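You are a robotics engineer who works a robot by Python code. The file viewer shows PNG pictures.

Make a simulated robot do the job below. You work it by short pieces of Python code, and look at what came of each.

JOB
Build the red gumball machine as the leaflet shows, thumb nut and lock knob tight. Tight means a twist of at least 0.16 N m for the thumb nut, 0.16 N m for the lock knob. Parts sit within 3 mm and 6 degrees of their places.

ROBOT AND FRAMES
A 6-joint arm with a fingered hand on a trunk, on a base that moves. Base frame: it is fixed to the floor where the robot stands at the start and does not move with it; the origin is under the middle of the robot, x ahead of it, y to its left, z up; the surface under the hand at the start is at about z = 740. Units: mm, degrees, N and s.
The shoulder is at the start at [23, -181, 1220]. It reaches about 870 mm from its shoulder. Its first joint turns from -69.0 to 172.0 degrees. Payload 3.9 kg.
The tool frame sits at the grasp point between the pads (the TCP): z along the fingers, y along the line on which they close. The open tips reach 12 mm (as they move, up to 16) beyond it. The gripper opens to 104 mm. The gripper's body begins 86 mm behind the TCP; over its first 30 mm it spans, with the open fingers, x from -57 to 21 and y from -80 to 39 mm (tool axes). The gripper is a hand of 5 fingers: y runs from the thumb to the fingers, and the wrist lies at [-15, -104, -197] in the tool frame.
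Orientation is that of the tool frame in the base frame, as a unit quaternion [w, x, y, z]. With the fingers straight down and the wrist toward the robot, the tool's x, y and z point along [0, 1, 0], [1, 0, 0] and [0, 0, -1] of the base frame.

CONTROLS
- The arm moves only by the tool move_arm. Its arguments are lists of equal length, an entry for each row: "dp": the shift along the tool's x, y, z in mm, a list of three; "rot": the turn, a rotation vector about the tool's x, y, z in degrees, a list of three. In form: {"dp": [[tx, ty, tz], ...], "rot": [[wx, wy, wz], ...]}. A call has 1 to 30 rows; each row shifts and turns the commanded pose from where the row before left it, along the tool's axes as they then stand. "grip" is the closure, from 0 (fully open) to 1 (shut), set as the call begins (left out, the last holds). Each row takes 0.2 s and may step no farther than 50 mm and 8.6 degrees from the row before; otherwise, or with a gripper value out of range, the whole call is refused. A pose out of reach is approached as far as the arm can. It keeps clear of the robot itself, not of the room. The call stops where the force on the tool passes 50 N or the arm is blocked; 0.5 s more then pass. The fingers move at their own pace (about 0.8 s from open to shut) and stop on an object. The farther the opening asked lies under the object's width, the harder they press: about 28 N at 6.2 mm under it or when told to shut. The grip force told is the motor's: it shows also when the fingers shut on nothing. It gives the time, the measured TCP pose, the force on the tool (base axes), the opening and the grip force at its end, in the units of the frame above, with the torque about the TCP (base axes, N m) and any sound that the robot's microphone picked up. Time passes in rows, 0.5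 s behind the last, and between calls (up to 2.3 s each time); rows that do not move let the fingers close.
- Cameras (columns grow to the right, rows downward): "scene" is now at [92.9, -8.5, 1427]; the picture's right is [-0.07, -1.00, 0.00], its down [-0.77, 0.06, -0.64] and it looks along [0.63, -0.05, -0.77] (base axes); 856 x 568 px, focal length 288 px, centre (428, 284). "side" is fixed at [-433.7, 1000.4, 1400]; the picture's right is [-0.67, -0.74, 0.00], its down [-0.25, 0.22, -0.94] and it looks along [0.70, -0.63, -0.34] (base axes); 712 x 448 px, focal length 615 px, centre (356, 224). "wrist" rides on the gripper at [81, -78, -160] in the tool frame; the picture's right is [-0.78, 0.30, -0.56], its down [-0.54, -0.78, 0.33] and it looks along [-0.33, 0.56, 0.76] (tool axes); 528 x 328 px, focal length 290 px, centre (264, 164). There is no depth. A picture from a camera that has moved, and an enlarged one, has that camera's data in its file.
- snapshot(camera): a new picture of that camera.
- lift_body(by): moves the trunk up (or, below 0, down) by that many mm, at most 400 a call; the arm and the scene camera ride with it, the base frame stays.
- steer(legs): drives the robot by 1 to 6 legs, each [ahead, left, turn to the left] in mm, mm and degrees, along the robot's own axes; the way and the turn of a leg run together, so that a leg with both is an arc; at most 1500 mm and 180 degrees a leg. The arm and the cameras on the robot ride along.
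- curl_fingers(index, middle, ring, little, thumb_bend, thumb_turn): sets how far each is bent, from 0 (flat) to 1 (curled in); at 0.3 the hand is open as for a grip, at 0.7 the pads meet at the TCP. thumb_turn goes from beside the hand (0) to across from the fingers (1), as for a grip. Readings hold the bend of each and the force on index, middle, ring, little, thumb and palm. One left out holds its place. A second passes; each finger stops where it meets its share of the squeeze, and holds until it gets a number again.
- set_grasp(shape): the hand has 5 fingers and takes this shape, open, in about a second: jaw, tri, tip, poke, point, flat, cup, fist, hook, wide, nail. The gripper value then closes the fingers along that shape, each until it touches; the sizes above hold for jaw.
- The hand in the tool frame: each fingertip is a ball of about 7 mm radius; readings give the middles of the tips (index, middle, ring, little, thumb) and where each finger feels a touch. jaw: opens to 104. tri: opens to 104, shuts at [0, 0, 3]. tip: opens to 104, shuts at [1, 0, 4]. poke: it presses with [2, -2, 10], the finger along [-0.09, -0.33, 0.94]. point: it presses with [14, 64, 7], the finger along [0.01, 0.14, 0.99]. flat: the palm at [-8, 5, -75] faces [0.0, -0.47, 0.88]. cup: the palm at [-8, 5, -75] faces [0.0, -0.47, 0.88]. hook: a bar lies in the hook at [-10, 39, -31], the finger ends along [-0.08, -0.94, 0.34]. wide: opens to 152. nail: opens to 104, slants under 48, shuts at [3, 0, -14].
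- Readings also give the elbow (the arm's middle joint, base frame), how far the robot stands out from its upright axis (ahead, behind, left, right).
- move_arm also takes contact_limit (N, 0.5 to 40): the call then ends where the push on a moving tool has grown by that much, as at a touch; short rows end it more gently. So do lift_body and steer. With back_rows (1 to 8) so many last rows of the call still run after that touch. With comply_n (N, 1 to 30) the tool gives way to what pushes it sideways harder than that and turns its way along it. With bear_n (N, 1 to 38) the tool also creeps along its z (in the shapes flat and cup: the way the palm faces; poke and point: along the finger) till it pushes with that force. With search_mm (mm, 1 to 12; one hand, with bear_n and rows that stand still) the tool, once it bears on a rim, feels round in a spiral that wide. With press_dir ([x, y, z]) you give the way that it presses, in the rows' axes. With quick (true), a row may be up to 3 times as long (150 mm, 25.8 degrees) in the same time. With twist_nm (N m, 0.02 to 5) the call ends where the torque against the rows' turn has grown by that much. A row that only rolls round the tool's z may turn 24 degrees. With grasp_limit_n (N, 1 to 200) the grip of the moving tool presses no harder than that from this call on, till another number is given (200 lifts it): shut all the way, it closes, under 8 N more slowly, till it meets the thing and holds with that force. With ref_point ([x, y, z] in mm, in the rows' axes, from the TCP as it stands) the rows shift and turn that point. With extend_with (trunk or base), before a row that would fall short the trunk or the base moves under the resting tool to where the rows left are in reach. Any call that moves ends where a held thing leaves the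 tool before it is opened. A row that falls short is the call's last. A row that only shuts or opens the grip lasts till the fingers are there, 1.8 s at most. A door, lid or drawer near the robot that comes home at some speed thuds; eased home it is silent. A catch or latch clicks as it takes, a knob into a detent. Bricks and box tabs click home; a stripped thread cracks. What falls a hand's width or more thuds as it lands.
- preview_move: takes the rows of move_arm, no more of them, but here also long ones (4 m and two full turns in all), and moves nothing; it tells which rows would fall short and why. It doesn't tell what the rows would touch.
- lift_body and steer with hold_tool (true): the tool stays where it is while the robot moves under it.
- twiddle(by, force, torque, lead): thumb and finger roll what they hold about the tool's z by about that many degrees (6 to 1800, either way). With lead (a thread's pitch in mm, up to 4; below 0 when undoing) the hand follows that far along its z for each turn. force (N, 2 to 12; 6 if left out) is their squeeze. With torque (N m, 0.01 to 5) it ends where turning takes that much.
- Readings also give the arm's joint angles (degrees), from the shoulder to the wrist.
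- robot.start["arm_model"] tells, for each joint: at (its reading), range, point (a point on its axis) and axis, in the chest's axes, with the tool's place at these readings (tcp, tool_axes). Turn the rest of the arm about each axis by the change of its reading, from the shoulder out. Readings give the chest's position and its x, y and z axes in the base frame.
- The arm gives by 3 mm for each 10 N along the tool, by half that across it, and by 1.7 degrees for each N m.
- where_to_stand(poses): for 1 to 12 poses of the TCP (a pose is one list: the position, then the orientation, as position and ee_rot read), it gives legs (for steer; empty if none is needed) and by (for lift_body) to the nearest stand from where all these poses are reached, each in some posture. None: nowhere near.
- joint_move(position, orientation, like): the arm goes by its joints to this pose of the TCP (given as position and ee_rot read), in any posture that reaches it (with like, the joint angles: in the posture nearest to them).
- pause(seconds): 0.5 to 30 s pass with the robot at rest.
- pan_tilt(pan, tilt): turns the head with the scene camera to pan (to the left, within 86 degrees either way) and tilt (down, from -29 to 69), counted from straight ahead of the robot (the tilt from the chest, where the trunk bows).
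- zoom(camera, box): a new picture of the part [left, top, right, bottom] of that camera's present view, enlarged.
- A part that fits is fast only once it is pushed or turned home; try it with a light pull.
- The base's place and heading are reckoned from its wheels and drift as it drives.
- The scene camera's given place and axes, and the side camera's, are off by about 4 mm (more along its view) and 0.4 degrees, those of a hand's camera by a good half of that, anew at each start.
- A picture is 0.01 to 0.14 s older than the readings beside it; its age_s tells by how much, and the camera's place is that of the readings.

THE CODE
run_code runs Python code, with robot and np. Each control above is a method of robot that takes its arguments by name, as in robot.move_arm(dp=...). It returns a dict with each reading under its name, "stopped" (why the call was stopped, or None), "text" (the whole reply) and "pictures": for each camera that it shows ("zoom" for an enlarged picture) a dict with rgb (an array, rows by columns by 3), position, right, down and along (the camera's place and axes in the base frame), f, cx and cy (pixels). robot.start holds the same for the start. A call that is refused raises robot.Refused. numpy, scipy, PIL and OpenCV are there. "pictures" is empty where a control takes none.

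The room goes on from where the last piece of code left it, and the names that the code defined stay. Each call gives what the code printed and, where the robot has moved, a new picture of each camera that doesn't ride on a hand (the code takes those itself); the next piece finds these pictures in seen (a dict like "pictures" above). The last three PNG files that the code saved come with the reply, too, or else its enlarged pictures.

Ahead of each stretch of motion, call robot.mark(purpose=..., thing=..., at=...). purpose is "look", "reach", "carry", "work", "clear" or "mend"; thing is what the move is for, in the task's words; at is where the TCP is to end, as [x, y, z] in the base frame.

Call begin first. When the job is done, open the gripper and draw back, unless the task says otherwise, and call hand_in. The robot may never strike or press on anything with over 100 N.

Request:
begin()

```text
The code runs in /workdir/runs/start0.
time_s: 0.0
position: [533.1, -468.4, 940.0]
ee_rot: [-0.001, 0.707, 0.707, 0.0]
force: [-0.3, -0.9, 0.0]
moment: [-0.02, 0.01, 0.01]
width: 103.9
finger_force: 0.0
shape: jaw
bend: [0.3, 0.3, 0.3, 0.3, 0.3, 0.97]
finger forces: [0.0, 0.1, 0.0, 0.0, 0.1, 0.0]
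fingertips: [[6.1, 58.0, 3.1], [-10.4, 58.5, 3.1], [-27.8, 58.5, -0.5], [-43.9, 57.1, -19.1], [0.1, -59.1, 2.2]]
joint angles: [26.5, 44.7, 0.0, 94.4, 44.1, -79.9, 3.1]
elbow: [145.8, -412.1, 1016.8]
trunk travel left (down, up): [-325.0, 132.0]
robot x, y, heading: [2.2, 4.0, -0.2]
stands out: [609.0, 284.0, 284.0, 530.0]
chest position: [-16.8, -2.5, 1224.0]
chest axes: [[0.9988, 0.0001, -0.0479], [0.0, 1.0, 0.0018], [0.0479, -0.0018, 0.9988]]
head pan, tilt: [-4.2, 47.7]
at 0 s; pictures: scene, side
```

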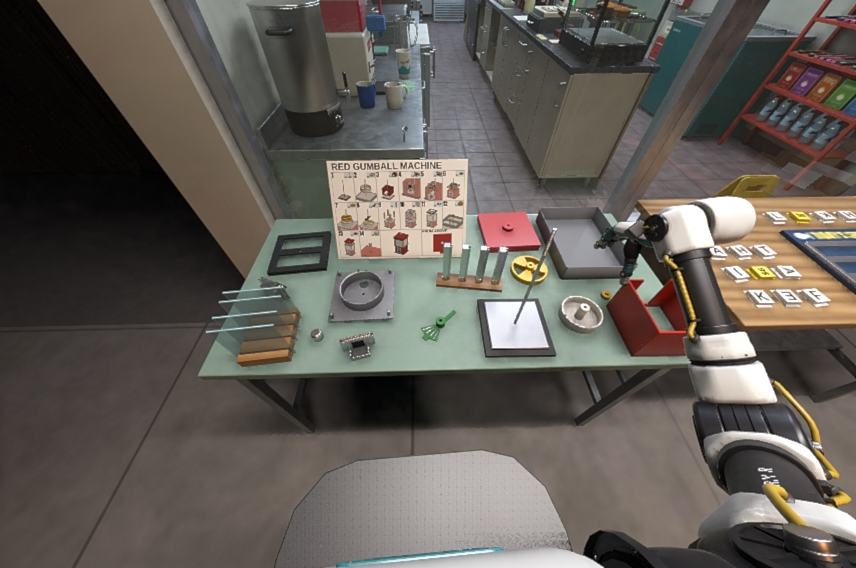

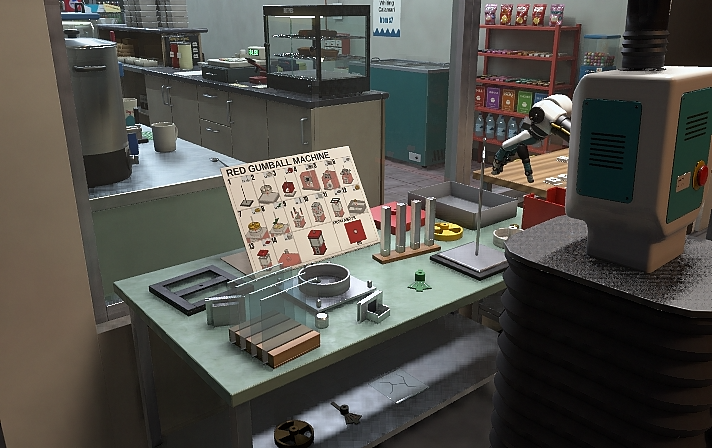

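```python
from PIL import Image
import json
def save(p,name,scale=1):
    im=Image.fromarray(np.asarray(p['rgb']).astype(np.uint8))
    if scale!=1: im=im.resize((int(im.width*scale),int(im.height*scale)),Image.LANCZOS)
    im.save(name)
r=robot.zoom(camera='scene',box=[320,152,476,264])
print(r['text'])
p=r['pictures']['zoom']; print(p['rgb'].shape,{k:v for k,v in p.items() if k!='rgb'})
save(p,'a.png',1.5)
r=robot.zoom(camera='side',box=[215,140,385,280])
save(r['pictures']['zoom'],'b.png',1.5)
print(robot.start.keys()); print(robot.start['arm_model'])
```

```text
5.07 times; it has an f, cx and cy of its own
(568, 856, 3) {'position': array([  92.9,   -8.5, 1427. ]), 'right': array([-0.0732, -0.9973,  0.0017]), 'down': array([-0.7693,  0.0554, -0.6365]), 'along': array([ 0.6347, -0.0479, -0.7713]), 'f': 1458.8, 'cx': 580.1, 'cy': 669.4, 'age_s': 0.044}
dict_keys(['stopped', 'text', 'time_s', 'position', 'ee_rot', 'force', 'moment', 'width', 'finger_force', 'shape', 'bend', 'finger forces', 'fingertips', 'joint angles', 'elbow', 'trunk travel left (down, up)', 'robot x, y, heading', 'stands out', 'chest position', 'chest axes', 'head pan, tilt', 'pictures', 'arm_model'])
{'at': [26.49, 44.74, 0.0, 94.38, 44.07, -79.9, 3.11], 'range': [[-66.0, 170.0], [-23.0, 147.0], [0.0, 0.0], [2.0, 144.0], [-164.0, 164.0], [-115.0, 115.0], [-172.0, 172.0]], 'point': [[39.4, -109.4, -1.2], [39.4, -179.1, -1.1], [70.9, -249.1, -64.1], [171.1, -412.4, -197.7], [266.7, -428.1, -167.7], [448.1, -478.5, -63.6], [483.3, -478.6, -105.9]], 'axis': [[-0.0001, -1.0, 0.0018], [-0.8948, -0.0007, -0.4465], [0.0, 0.0, 0.0], [-0.3144, -0.7091, 0.6311], [0.8679, 0.0546, 0.4937], [0.0416, -0.9984, 0.0374], [0.6394, -0.0022, -0.7689]], 'slides': [False, False, False, False, False, False, False], 'tcp':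 [561.9, -464.0, -255.7], 'tool_axes': [[0.0001, 1.0, -0.0027], [0.9988, 0.0, 0.0479], [0.0479, -0.0027, -0.9988]]}
at 0 s; pictures: a.png, b.png
```

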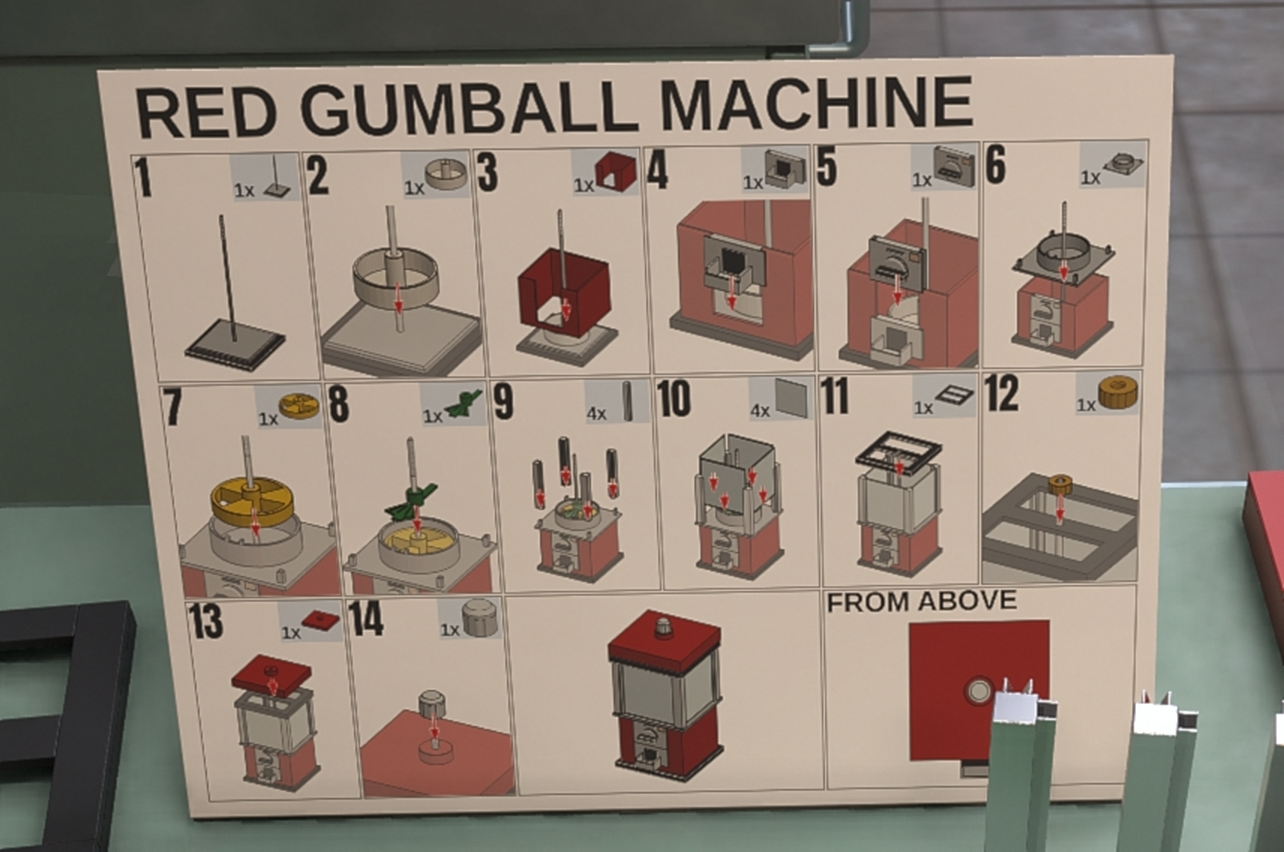

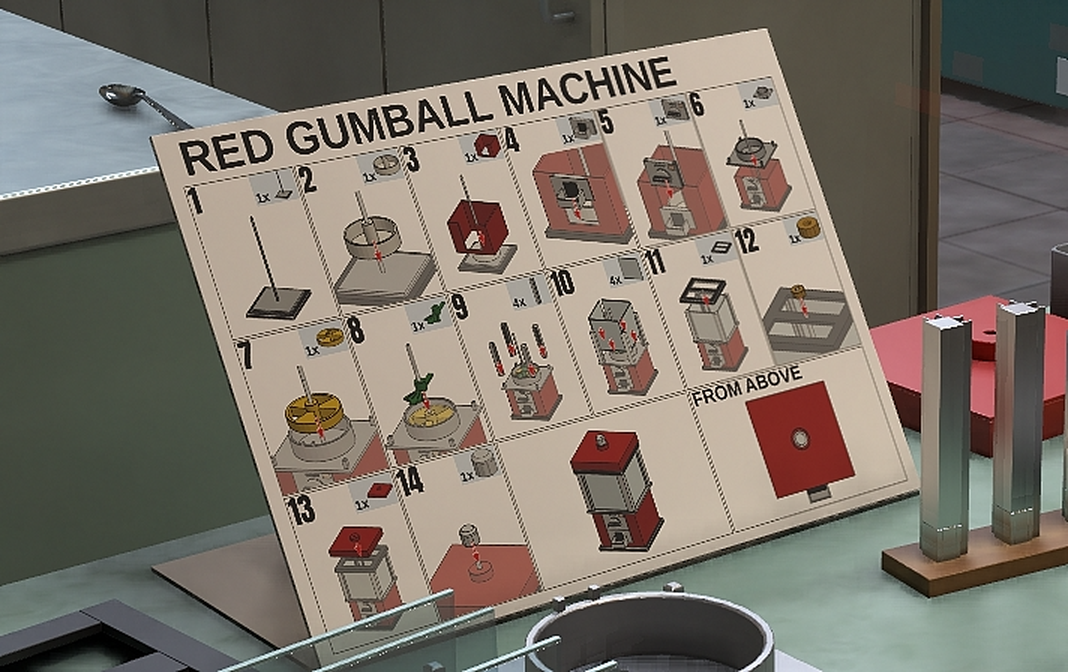

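```python
def Z(cam,box,name=None,scale=1.5):
    r=robot.zoom(camera=cam,box=[float(b) for b in box])
    p=r['pictures']['zoom']
    if name: save(p,name,scale)
    return p
Z('scene',[328,168,402,217],'a.png',1.6)
Z('scene',[394,168,468,217],'b.png',1.6)
Z('scene',[330,200,412,260],'c.png',1.6)
```

```text
at 0 s; pictures: a.png, b.png, c.png
```

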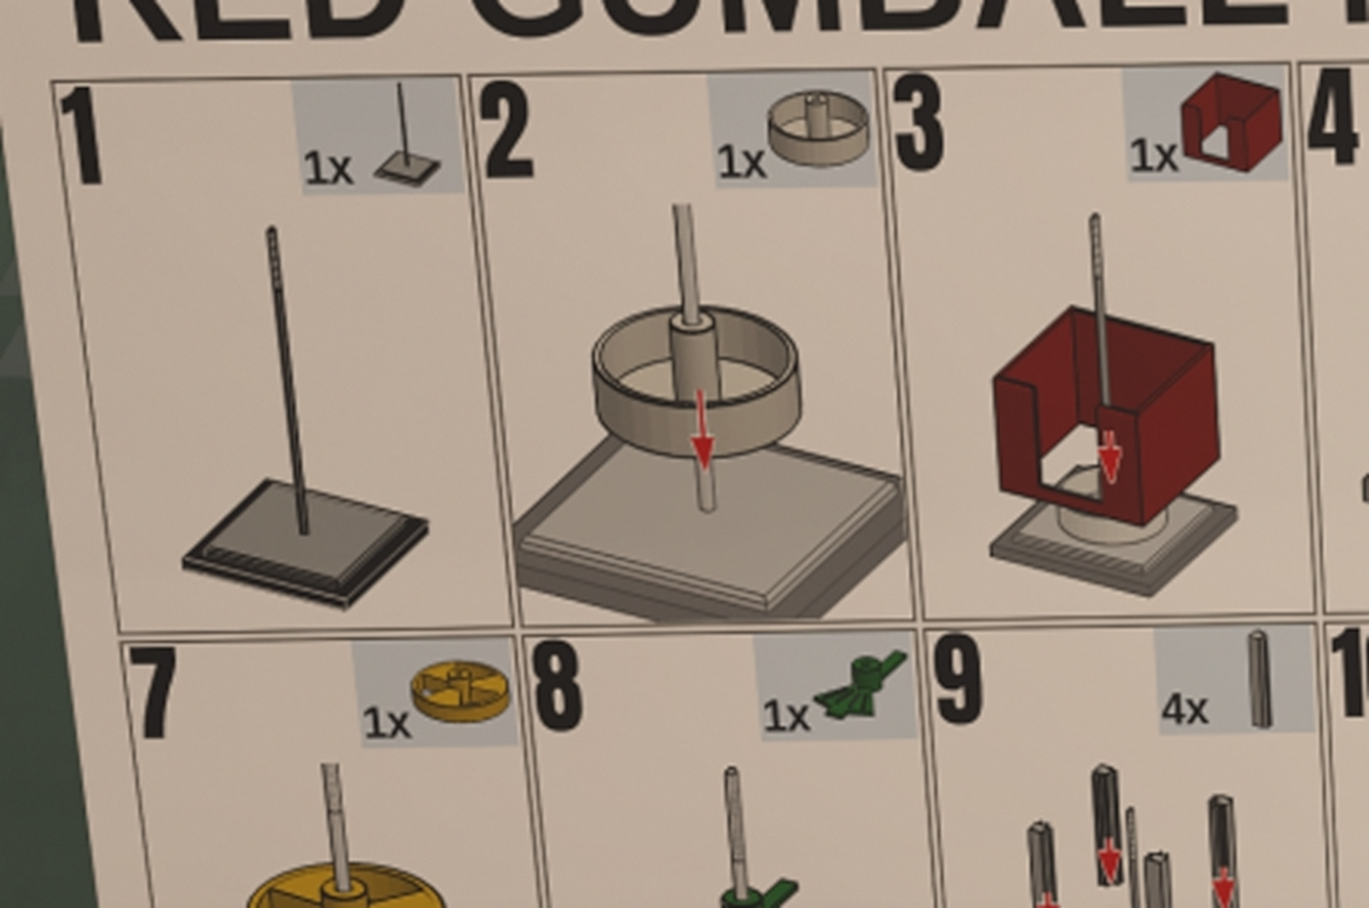

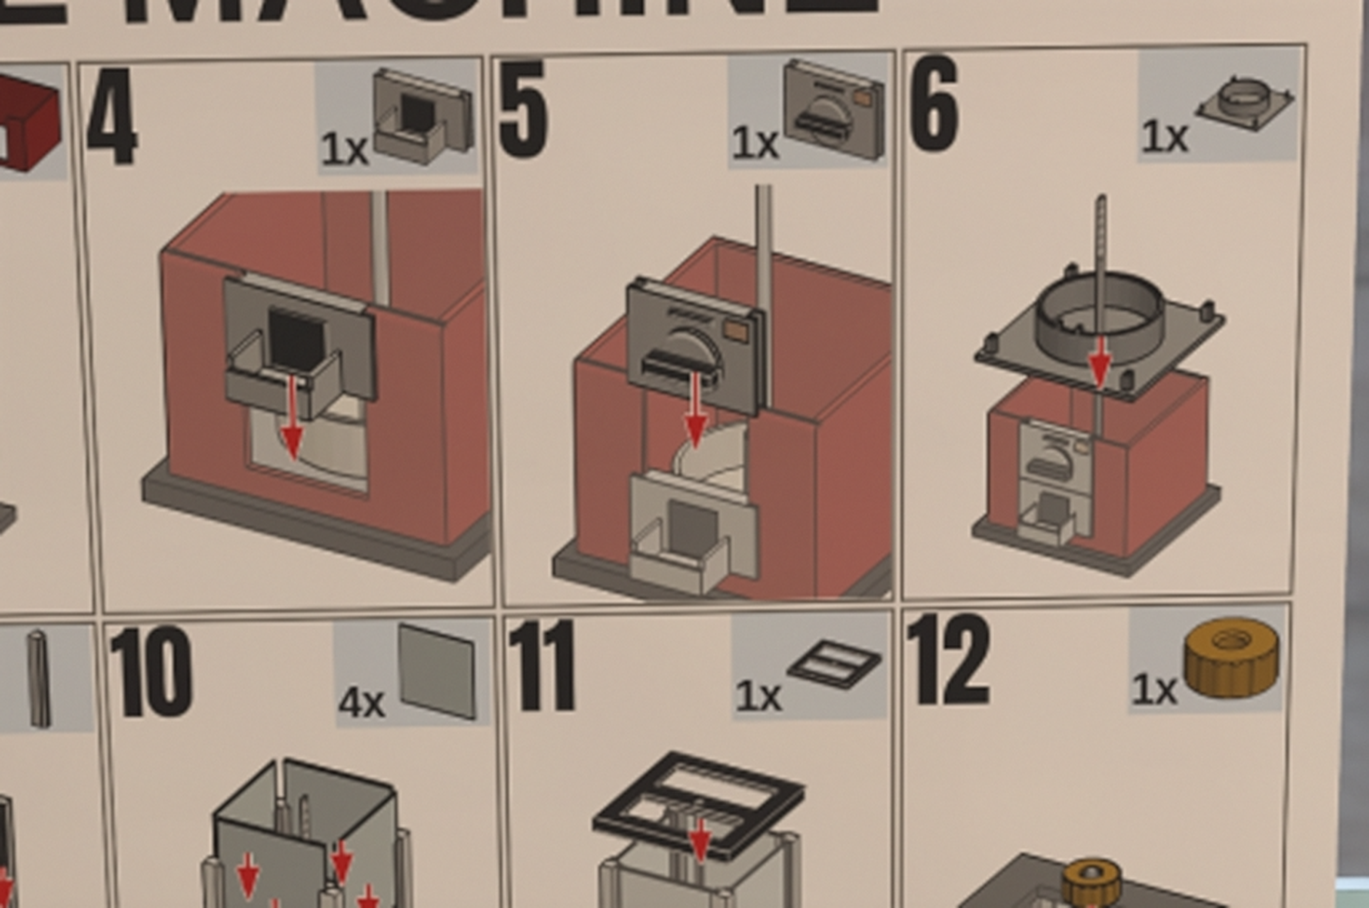

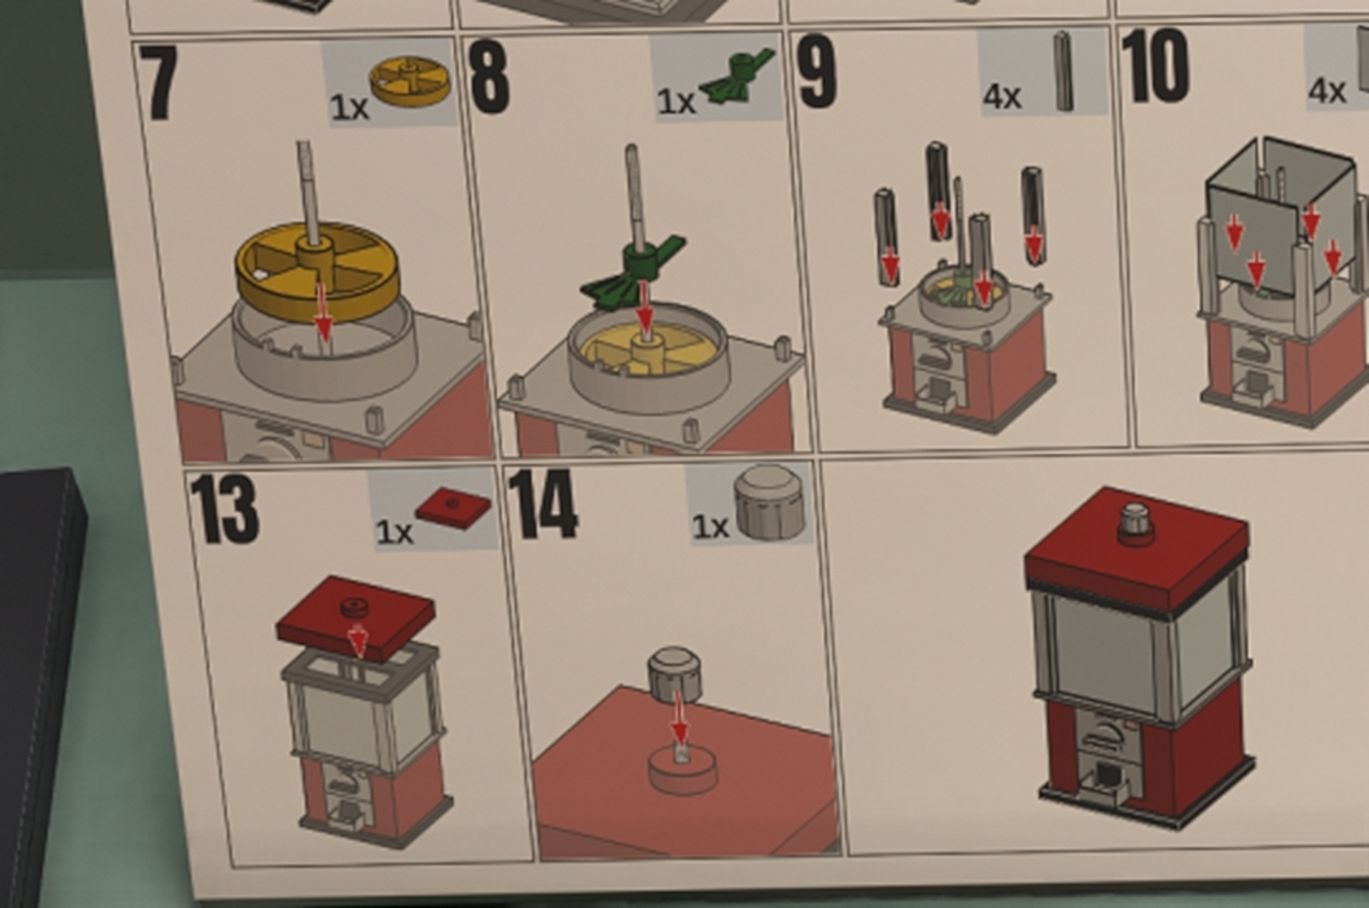

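```python
Z('scene',[394,198,470,260],'a.png',1.6)
Z('scene',[195,225,337,375],'b.png',1.6)
Z('scene',[300,260,470,372],'c.png',1.6)
```

```text
at 0 s; pictures: a.png, b.png, c.png
```

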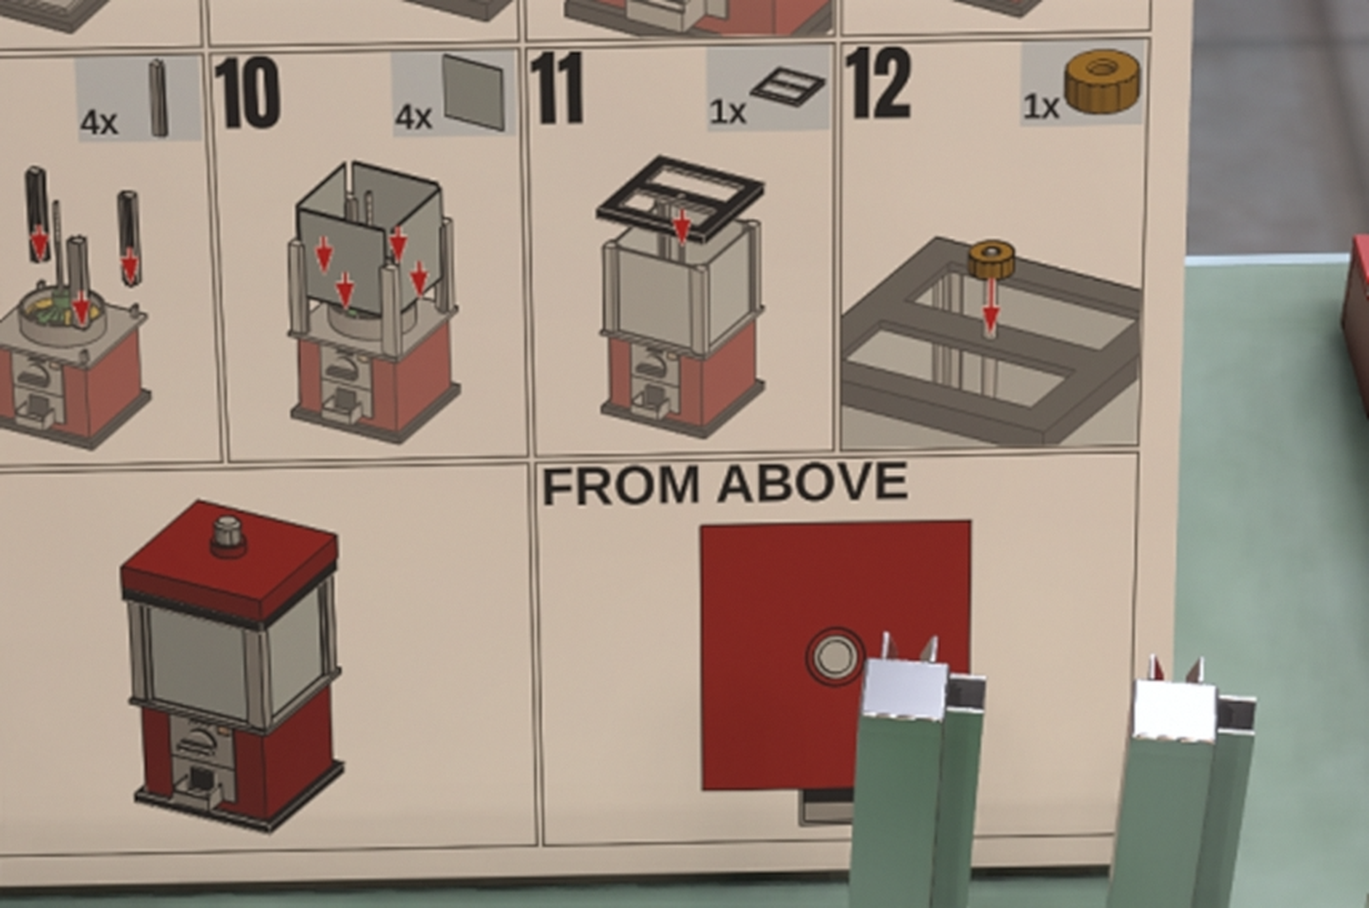

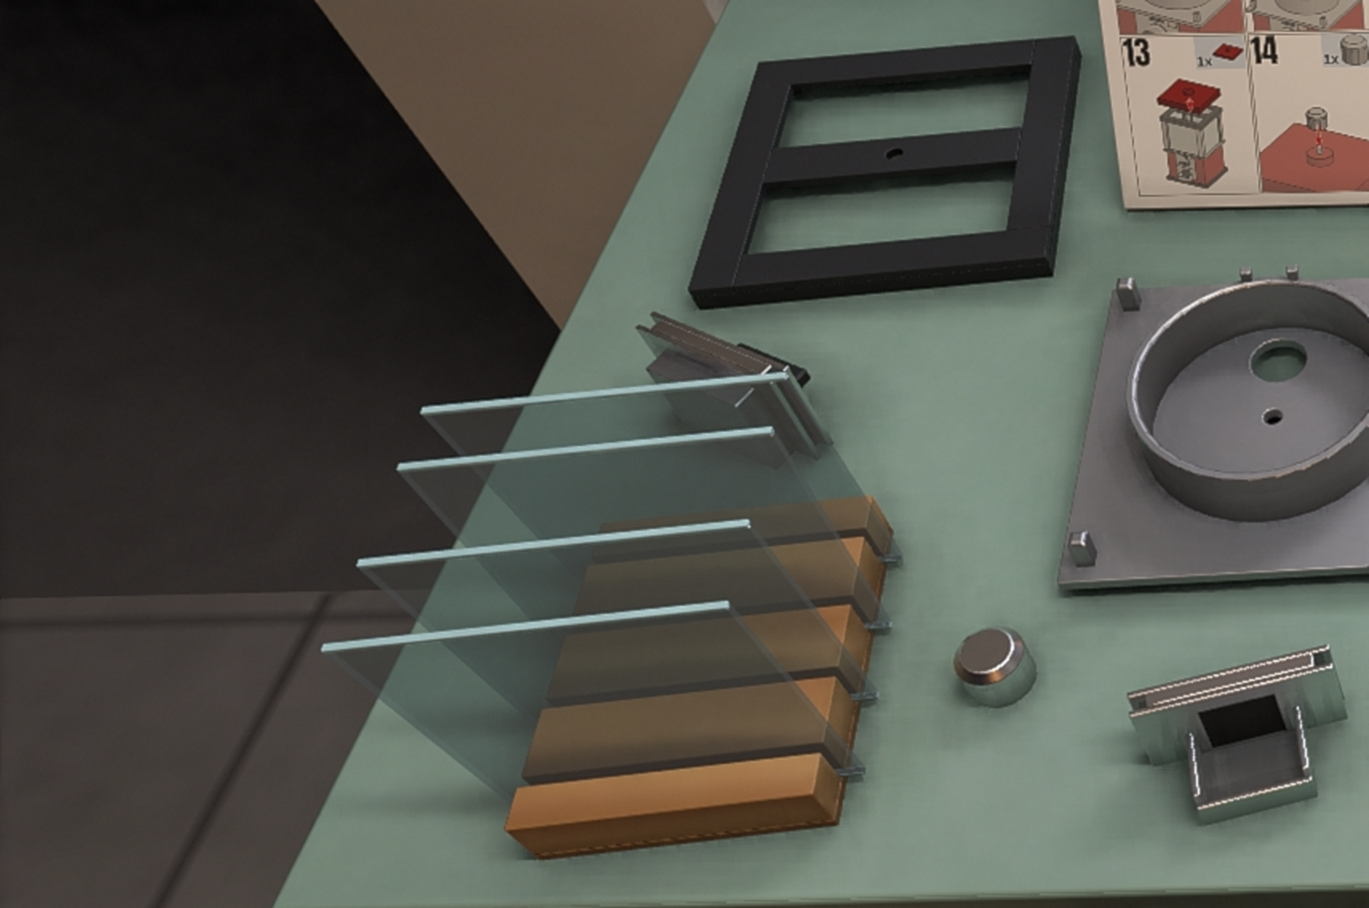

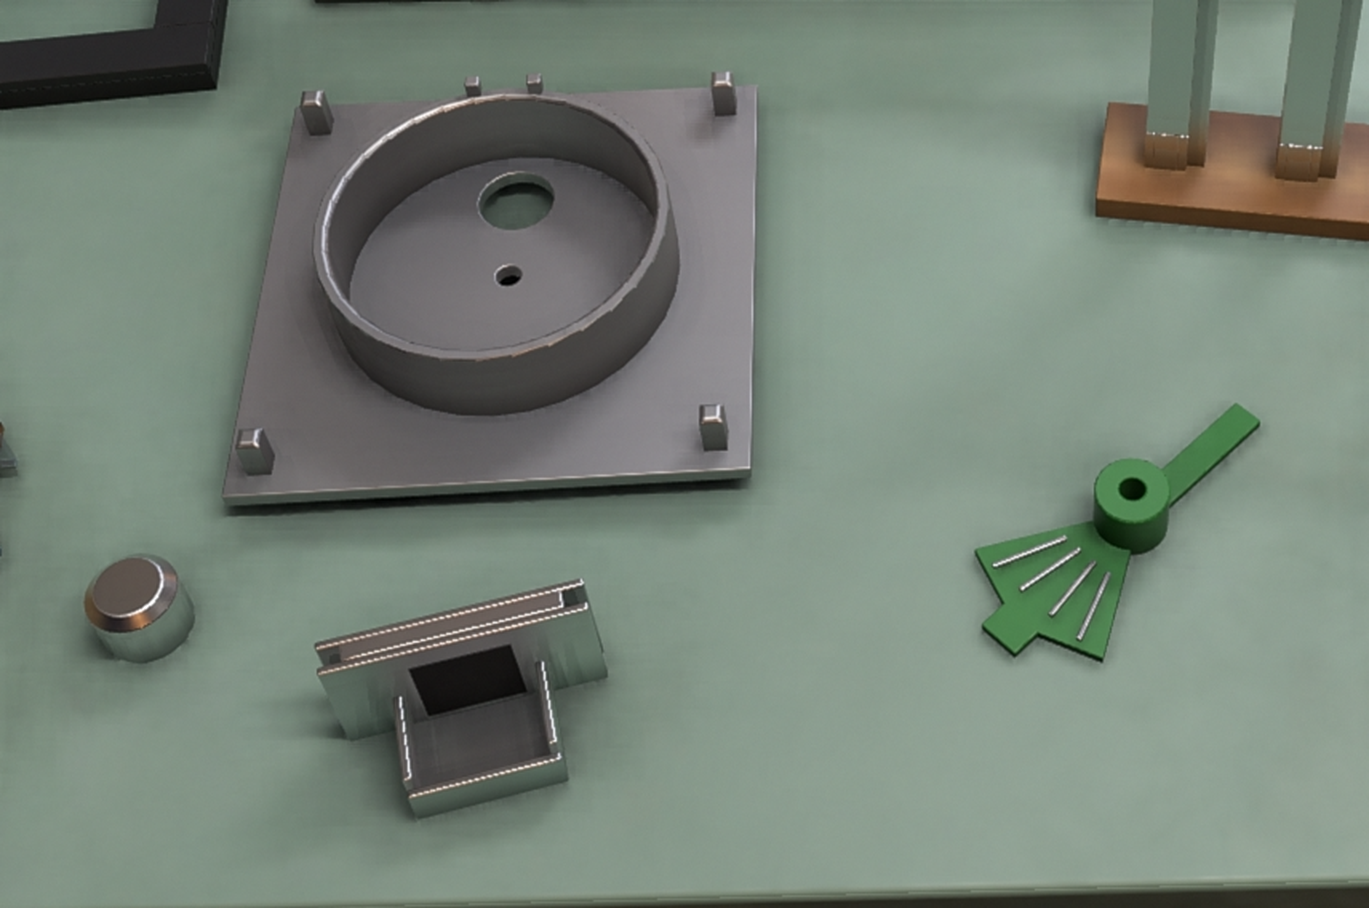

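```python
Z('scene',[425,205,567,299],'a.png',1.6)
Z('scene',[465,270,607,364],'b.png',1.6)
Z('scene',[550,255,712,365],'c.png',1.6)
```

```text
at 0 s; pictures: a.png, b.png, c.png
```

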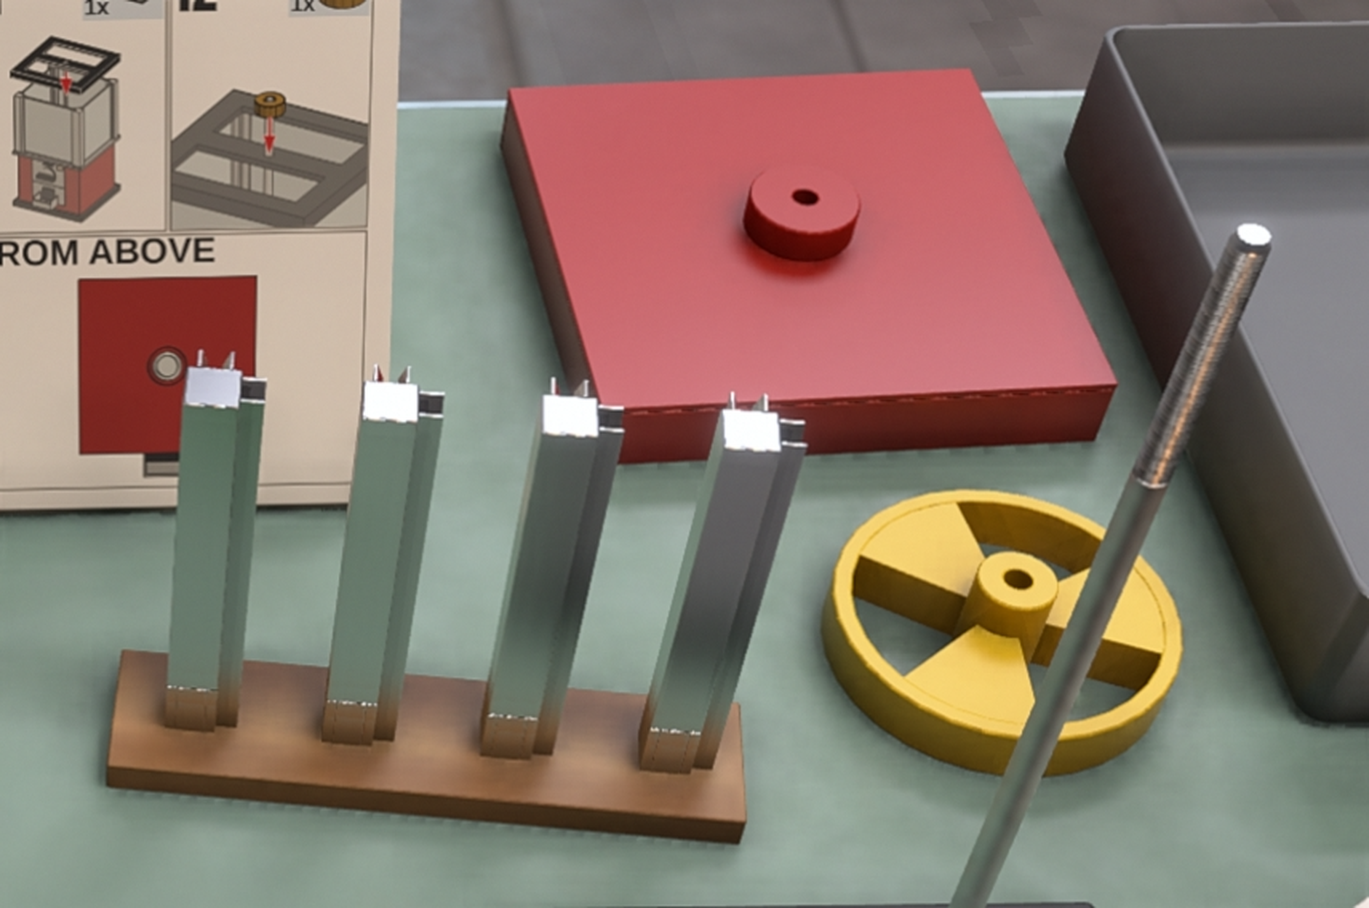

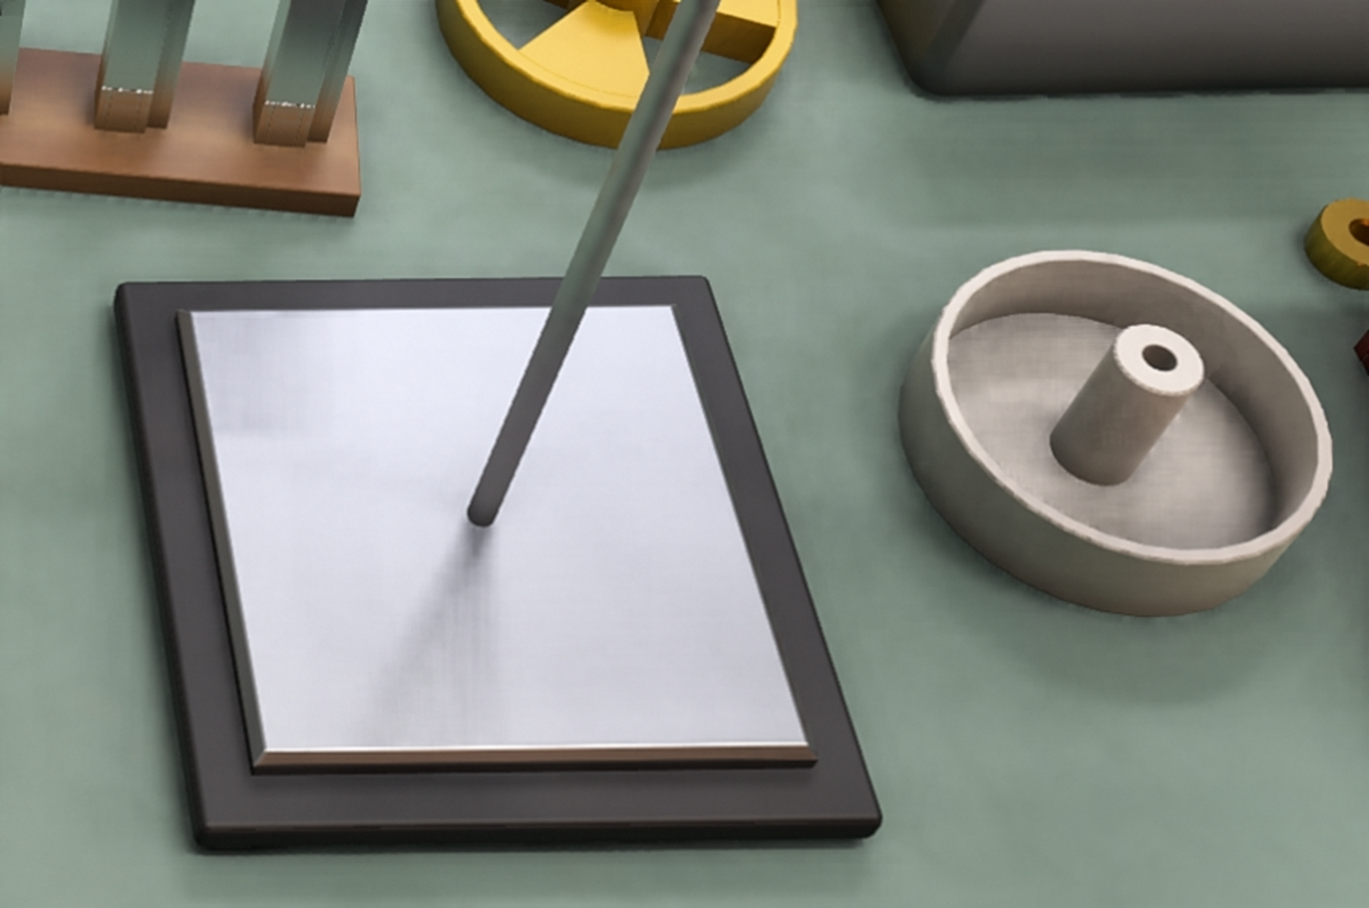

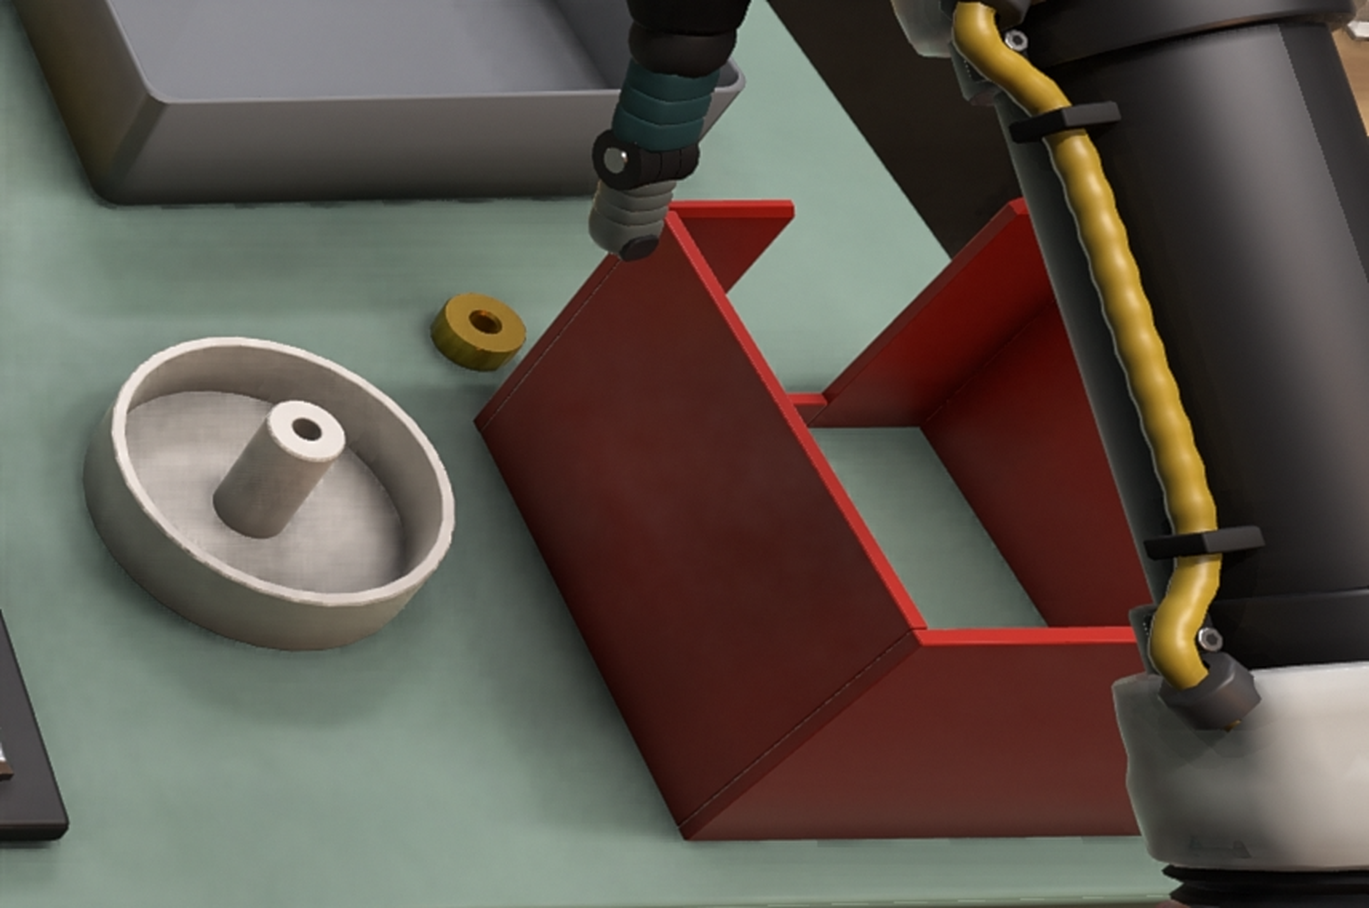

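```python
Z('side',[140,245,330,375],'a.png',1.8)
Z('side',[280,245,440,345],'b.png',1.8)
Z('side',[365,135,575,290],'c.png',1.8)
```

```text
at 0 s; pictures: a.png, b.png, c.png
```

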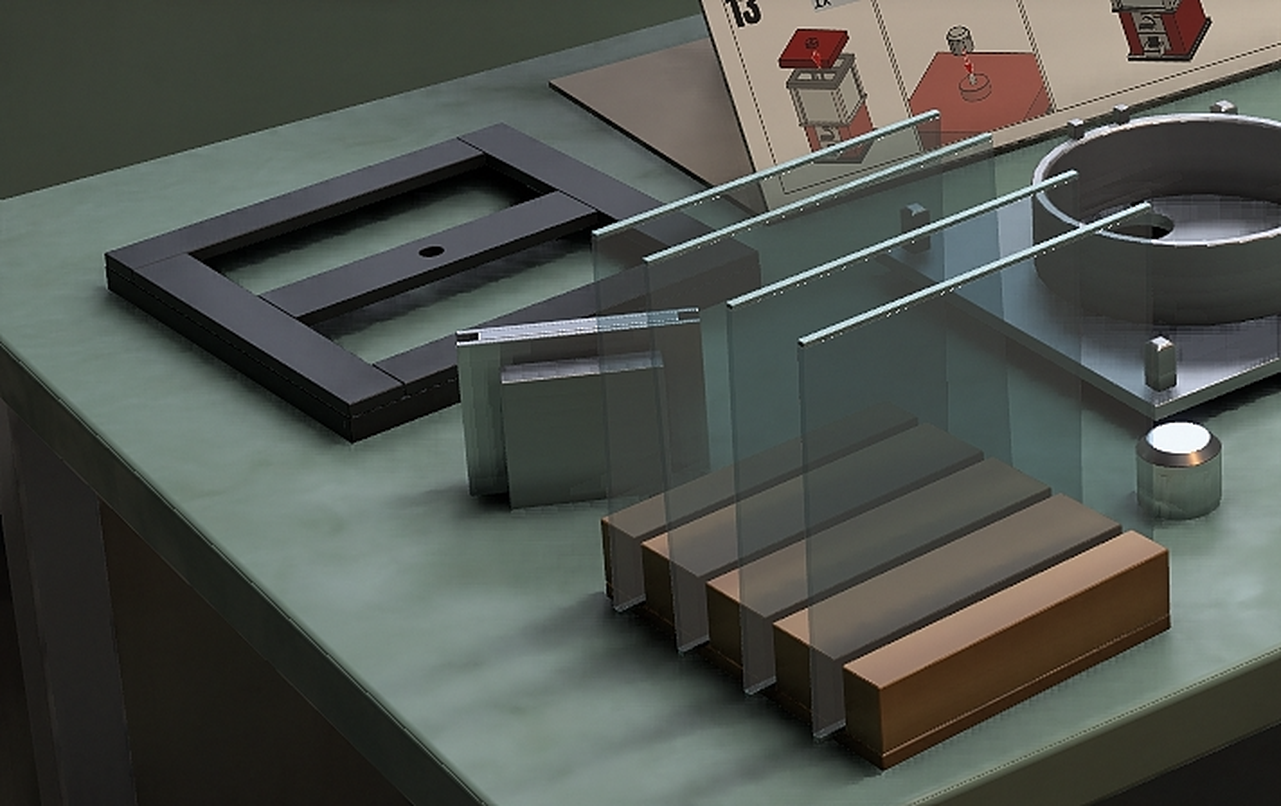

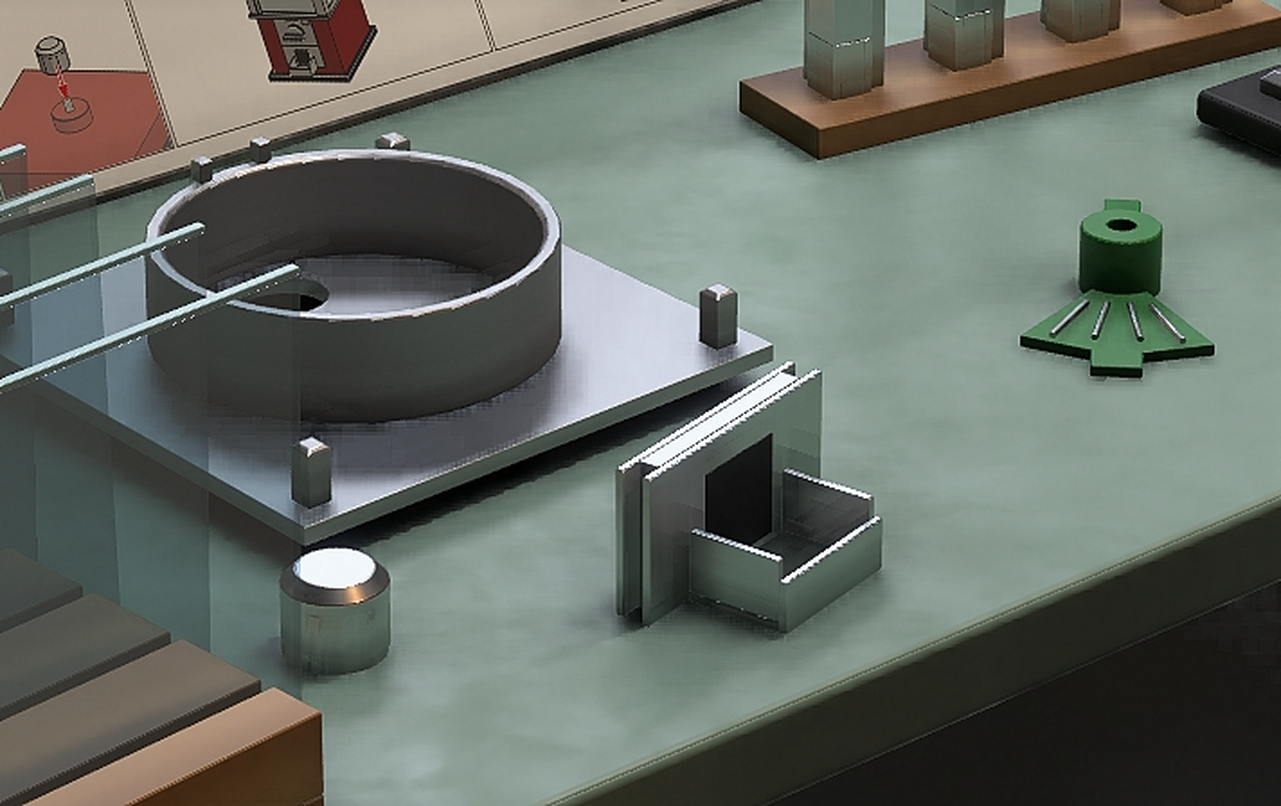

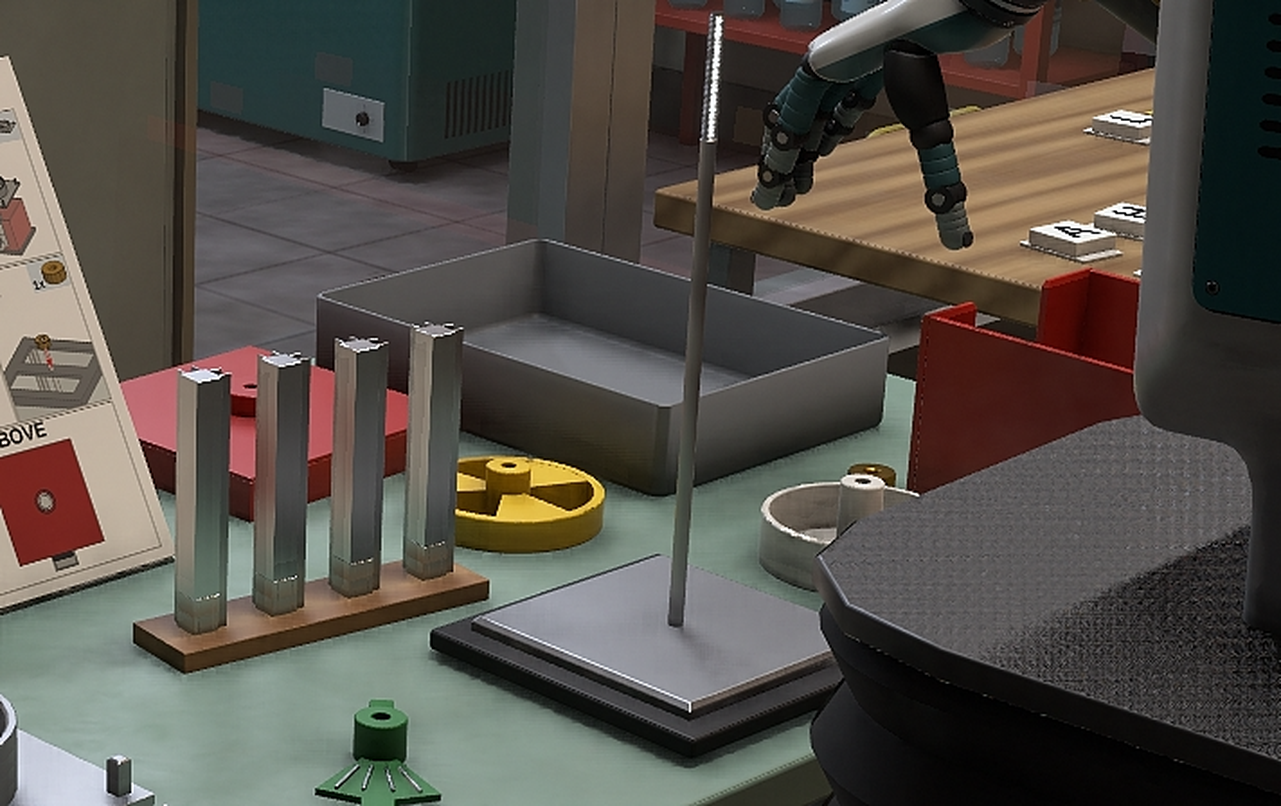

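```python
import time, cv2, pickle
from scipy.spatial.transform import Rotation as Rot
from scipy.optimize import least_squares
from PIL import ImageDraw
np.set_printoptions(precision=2,suppress=True,linewidth=160)
def camR(p):
    M=np.array([p['right'],p['down'],p['along']],float).T
    U,S,Vt=np.linalg.svd(M); return U@Vt
def ray(p,u,v):
    d=camR(p)@np.array([(u-p['cx'])/p['f'],(v-p['cy'])/p['f'],1.]); return np.array(p['position'],float),d/np.linalg.norm(d)
def onz(p,u,v,z):
    o,d=ray(p,u,v); return o+d*(z-o[2])/d[2]
def proj(p,X):
    X=np.atleast_2d(X); q=(X-np.array(p['position']))@camR(p)
    return np.c_[p['cx']+p['f']*q[:,0]/q[:,2],p['cy']+p['f']*q[:,1]/q[:,2]]
def tri(rays):
    A=np.zeros((3,3));b=np.zeros(3)
    for o,d in rays:
        M=np.eye(3)-np.outer(d,d);A+=M;b+=M@o
    X=np.linalg.solve(A,b)
    return X,[float(np.linalg.norm(np.cross(X-o,d))) for o,d in rays]
P={}
P['s_pane']=Z('scene',[195,225,337,375]); P['s_deck']=Z('scene',[300,260,470,372])
P['s_post']=Z('scene',[425,205,567,299]); P['s_base']=Z('scene',[465,270,607,364]); P['s_body']=Z('scene',[550,255,712,365])
P['d_pane']=Z('side',[140,245,330,375]); P['d_deck']=Z('side',[280,245,440,345]); P['d_base']=Z('side',[365,135,575,290])
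def s(k,u,v): return ray(P[k],u/1.6,v/1.6)
def d(k,u,v): return ray(P[k],u/1.8,v/1.8)
pairs={
'rodtop':[s('s_post',1253,236),d('d_base',716,15)],
'rodfoot':[s('s_base',482,515),d('d_base',676,623)],
'base_nl_top':[s('s_base',267,745),d('d_base',691,703)],
'cuphub':[s('s_base',1159,358),d('d_base',862,482)],
'wheelhub':[s('s_post',1018,579),d('d_base',508,465)],
'brushhub':[s('s_deck',1132,488),d('d_deck',1121,225)],
'knob':[s('s_deck',129,587),d('d_deck',335,568)],
'framehole':[s('s_pane',894,153),d('d_pane',431,251)],
'frame_fl':[s('s_pane',759,63),d('d_pane',106,254)],
'frame_nl':[s('s_pane',690,290),d('d_pane',351,405)],
'frame_fr':[s('s_pane',1075,37),d('d_pane',502,123)],
'pane1L':[s('s_pane',322,647),d('d_pane',799,343)],
'pane1R':[s('s_pane',728,604),d('d_pane',1152,204)],
'pane4L':[s('s_pane',421,410),d('d_pane',593,233)],
'rack_nl_bot':[s('s_pane',540,859),d('d_pane',884,770)],
'postrack_nl_bot':[s('s_post',108,786),d('d_base',186,672)],
'deck_nl':[s('s_deck',223,495),d('d_deck',305,530)],
'deck_nr':[s('s_deck',750,469),d('d_deck',773,347)],
'body_fl':[s('s_body',660,201),d('d_base',921,315)],
'post1':[s('s_post',213,387),d('d_base',201,376)],
'post4':[s('s_post',751,430),d('d_base',435,328)],
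'nut':[s('s_body',485,321),d('d_base',871,470)],
'lid':[s('s_post',805,197),d('d_base',252,386)],
}
for k,v in pairs.items():
    X,e=tri(v); print(k,X,np.round(e,1))
w=robot.snapshot(camera='wrist'); save(w['pictures']['wrist'],'a.png',2)
```

```text
rodtop [ 492.51 -273.71 1081.36] [1. 1.]
rodfoot [ 488.2  -272.55  762.75] [2.2 2.2]
base_nl_top [ 422.7  -197.98  761.56] [1.4 1.4]
cuphub [ 509.65 -465.61  788.14] [2. 2.]
wheelhub [ 688.33 -374.11  772.2 ] [2.1 2.1]
brushhub [513.74 -73.7  760.69] [2.1 2.1]
knob [498.56 257.16 763.07] [2.5 2.5]
framehole [828.42 367.91 753.39] [2.8 2.8]
frame_fl [912.72 463.21 752.23] [3.2 3.2]
frame_nl [732.67 452.48 752.75] [2.7 2.7]
frame_fr [923.2  282.4  752.28] [3.3 3.3]
pane1L [443.53 445.21 883.81] [2.1 2.1]
pane1R [450.53 305.46 884.29] [1.7 1.7]
pane4L [551.14 450.89 883.88] [2.4 2.4]
rack_nl_bot [426.52 433.86 739.64] [2.3 2.3]
postrack_nl_bot [649.46 -74.84 740.09] [2.2 2.2]
deck_nl [539.2  235.7  751.49] [2.1 2.1]
deck_nr [536.88  56.07 751.39] [2.2 2.2]
body_fl [ 542.68 -563.78  857.8 ] [3. 3.]
post1 [ 671.3  -103.39  889.74] [1.9 1.9]
post4 [ 641.63 -250.29  891.69] [2.3 2.3]
nut [ 575.34 -576.19  751.11] [2.1 2.1]
lid [ 873.41 -349.48  780.54] [1.9 1.9]
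at 0 s; pictures: a.png
```

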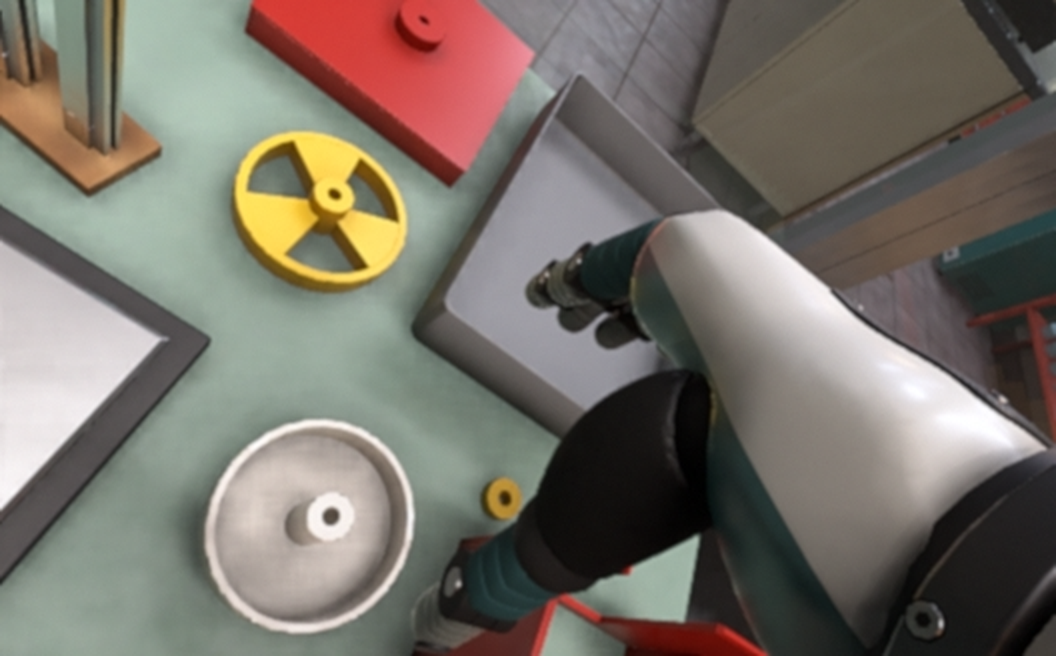

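```python
P['w0_a']=Z('wrist',[90,195,290,328],'a.png',2.5)
P['w0_b']=Z('wrist',[0,0,290,190],'b.png',2.5)
P['s_hand']=Z('scene',[570,205,690,295],'c.png',1.6)
print({k:v for k,v in P['w0_a'].items() if k!='rgb'},P['w0_a']['rgb'].shape)
```

```text
{'position': array([ 455.3, -388.5, 1100.9]), 'right': array([ 0.3 , -0.78,  0.56]), 'down': array([-0.78, -0.53, -0.33]), 'along': array([ 0.55, -0.33, -0.76]), 'f': 714.5, 'cx': 446.5, 'cy': -76.5, 'age_s': 0.023} (328, 528, 3)
at 0 s; pictures: a.png, b.png, c.png
```

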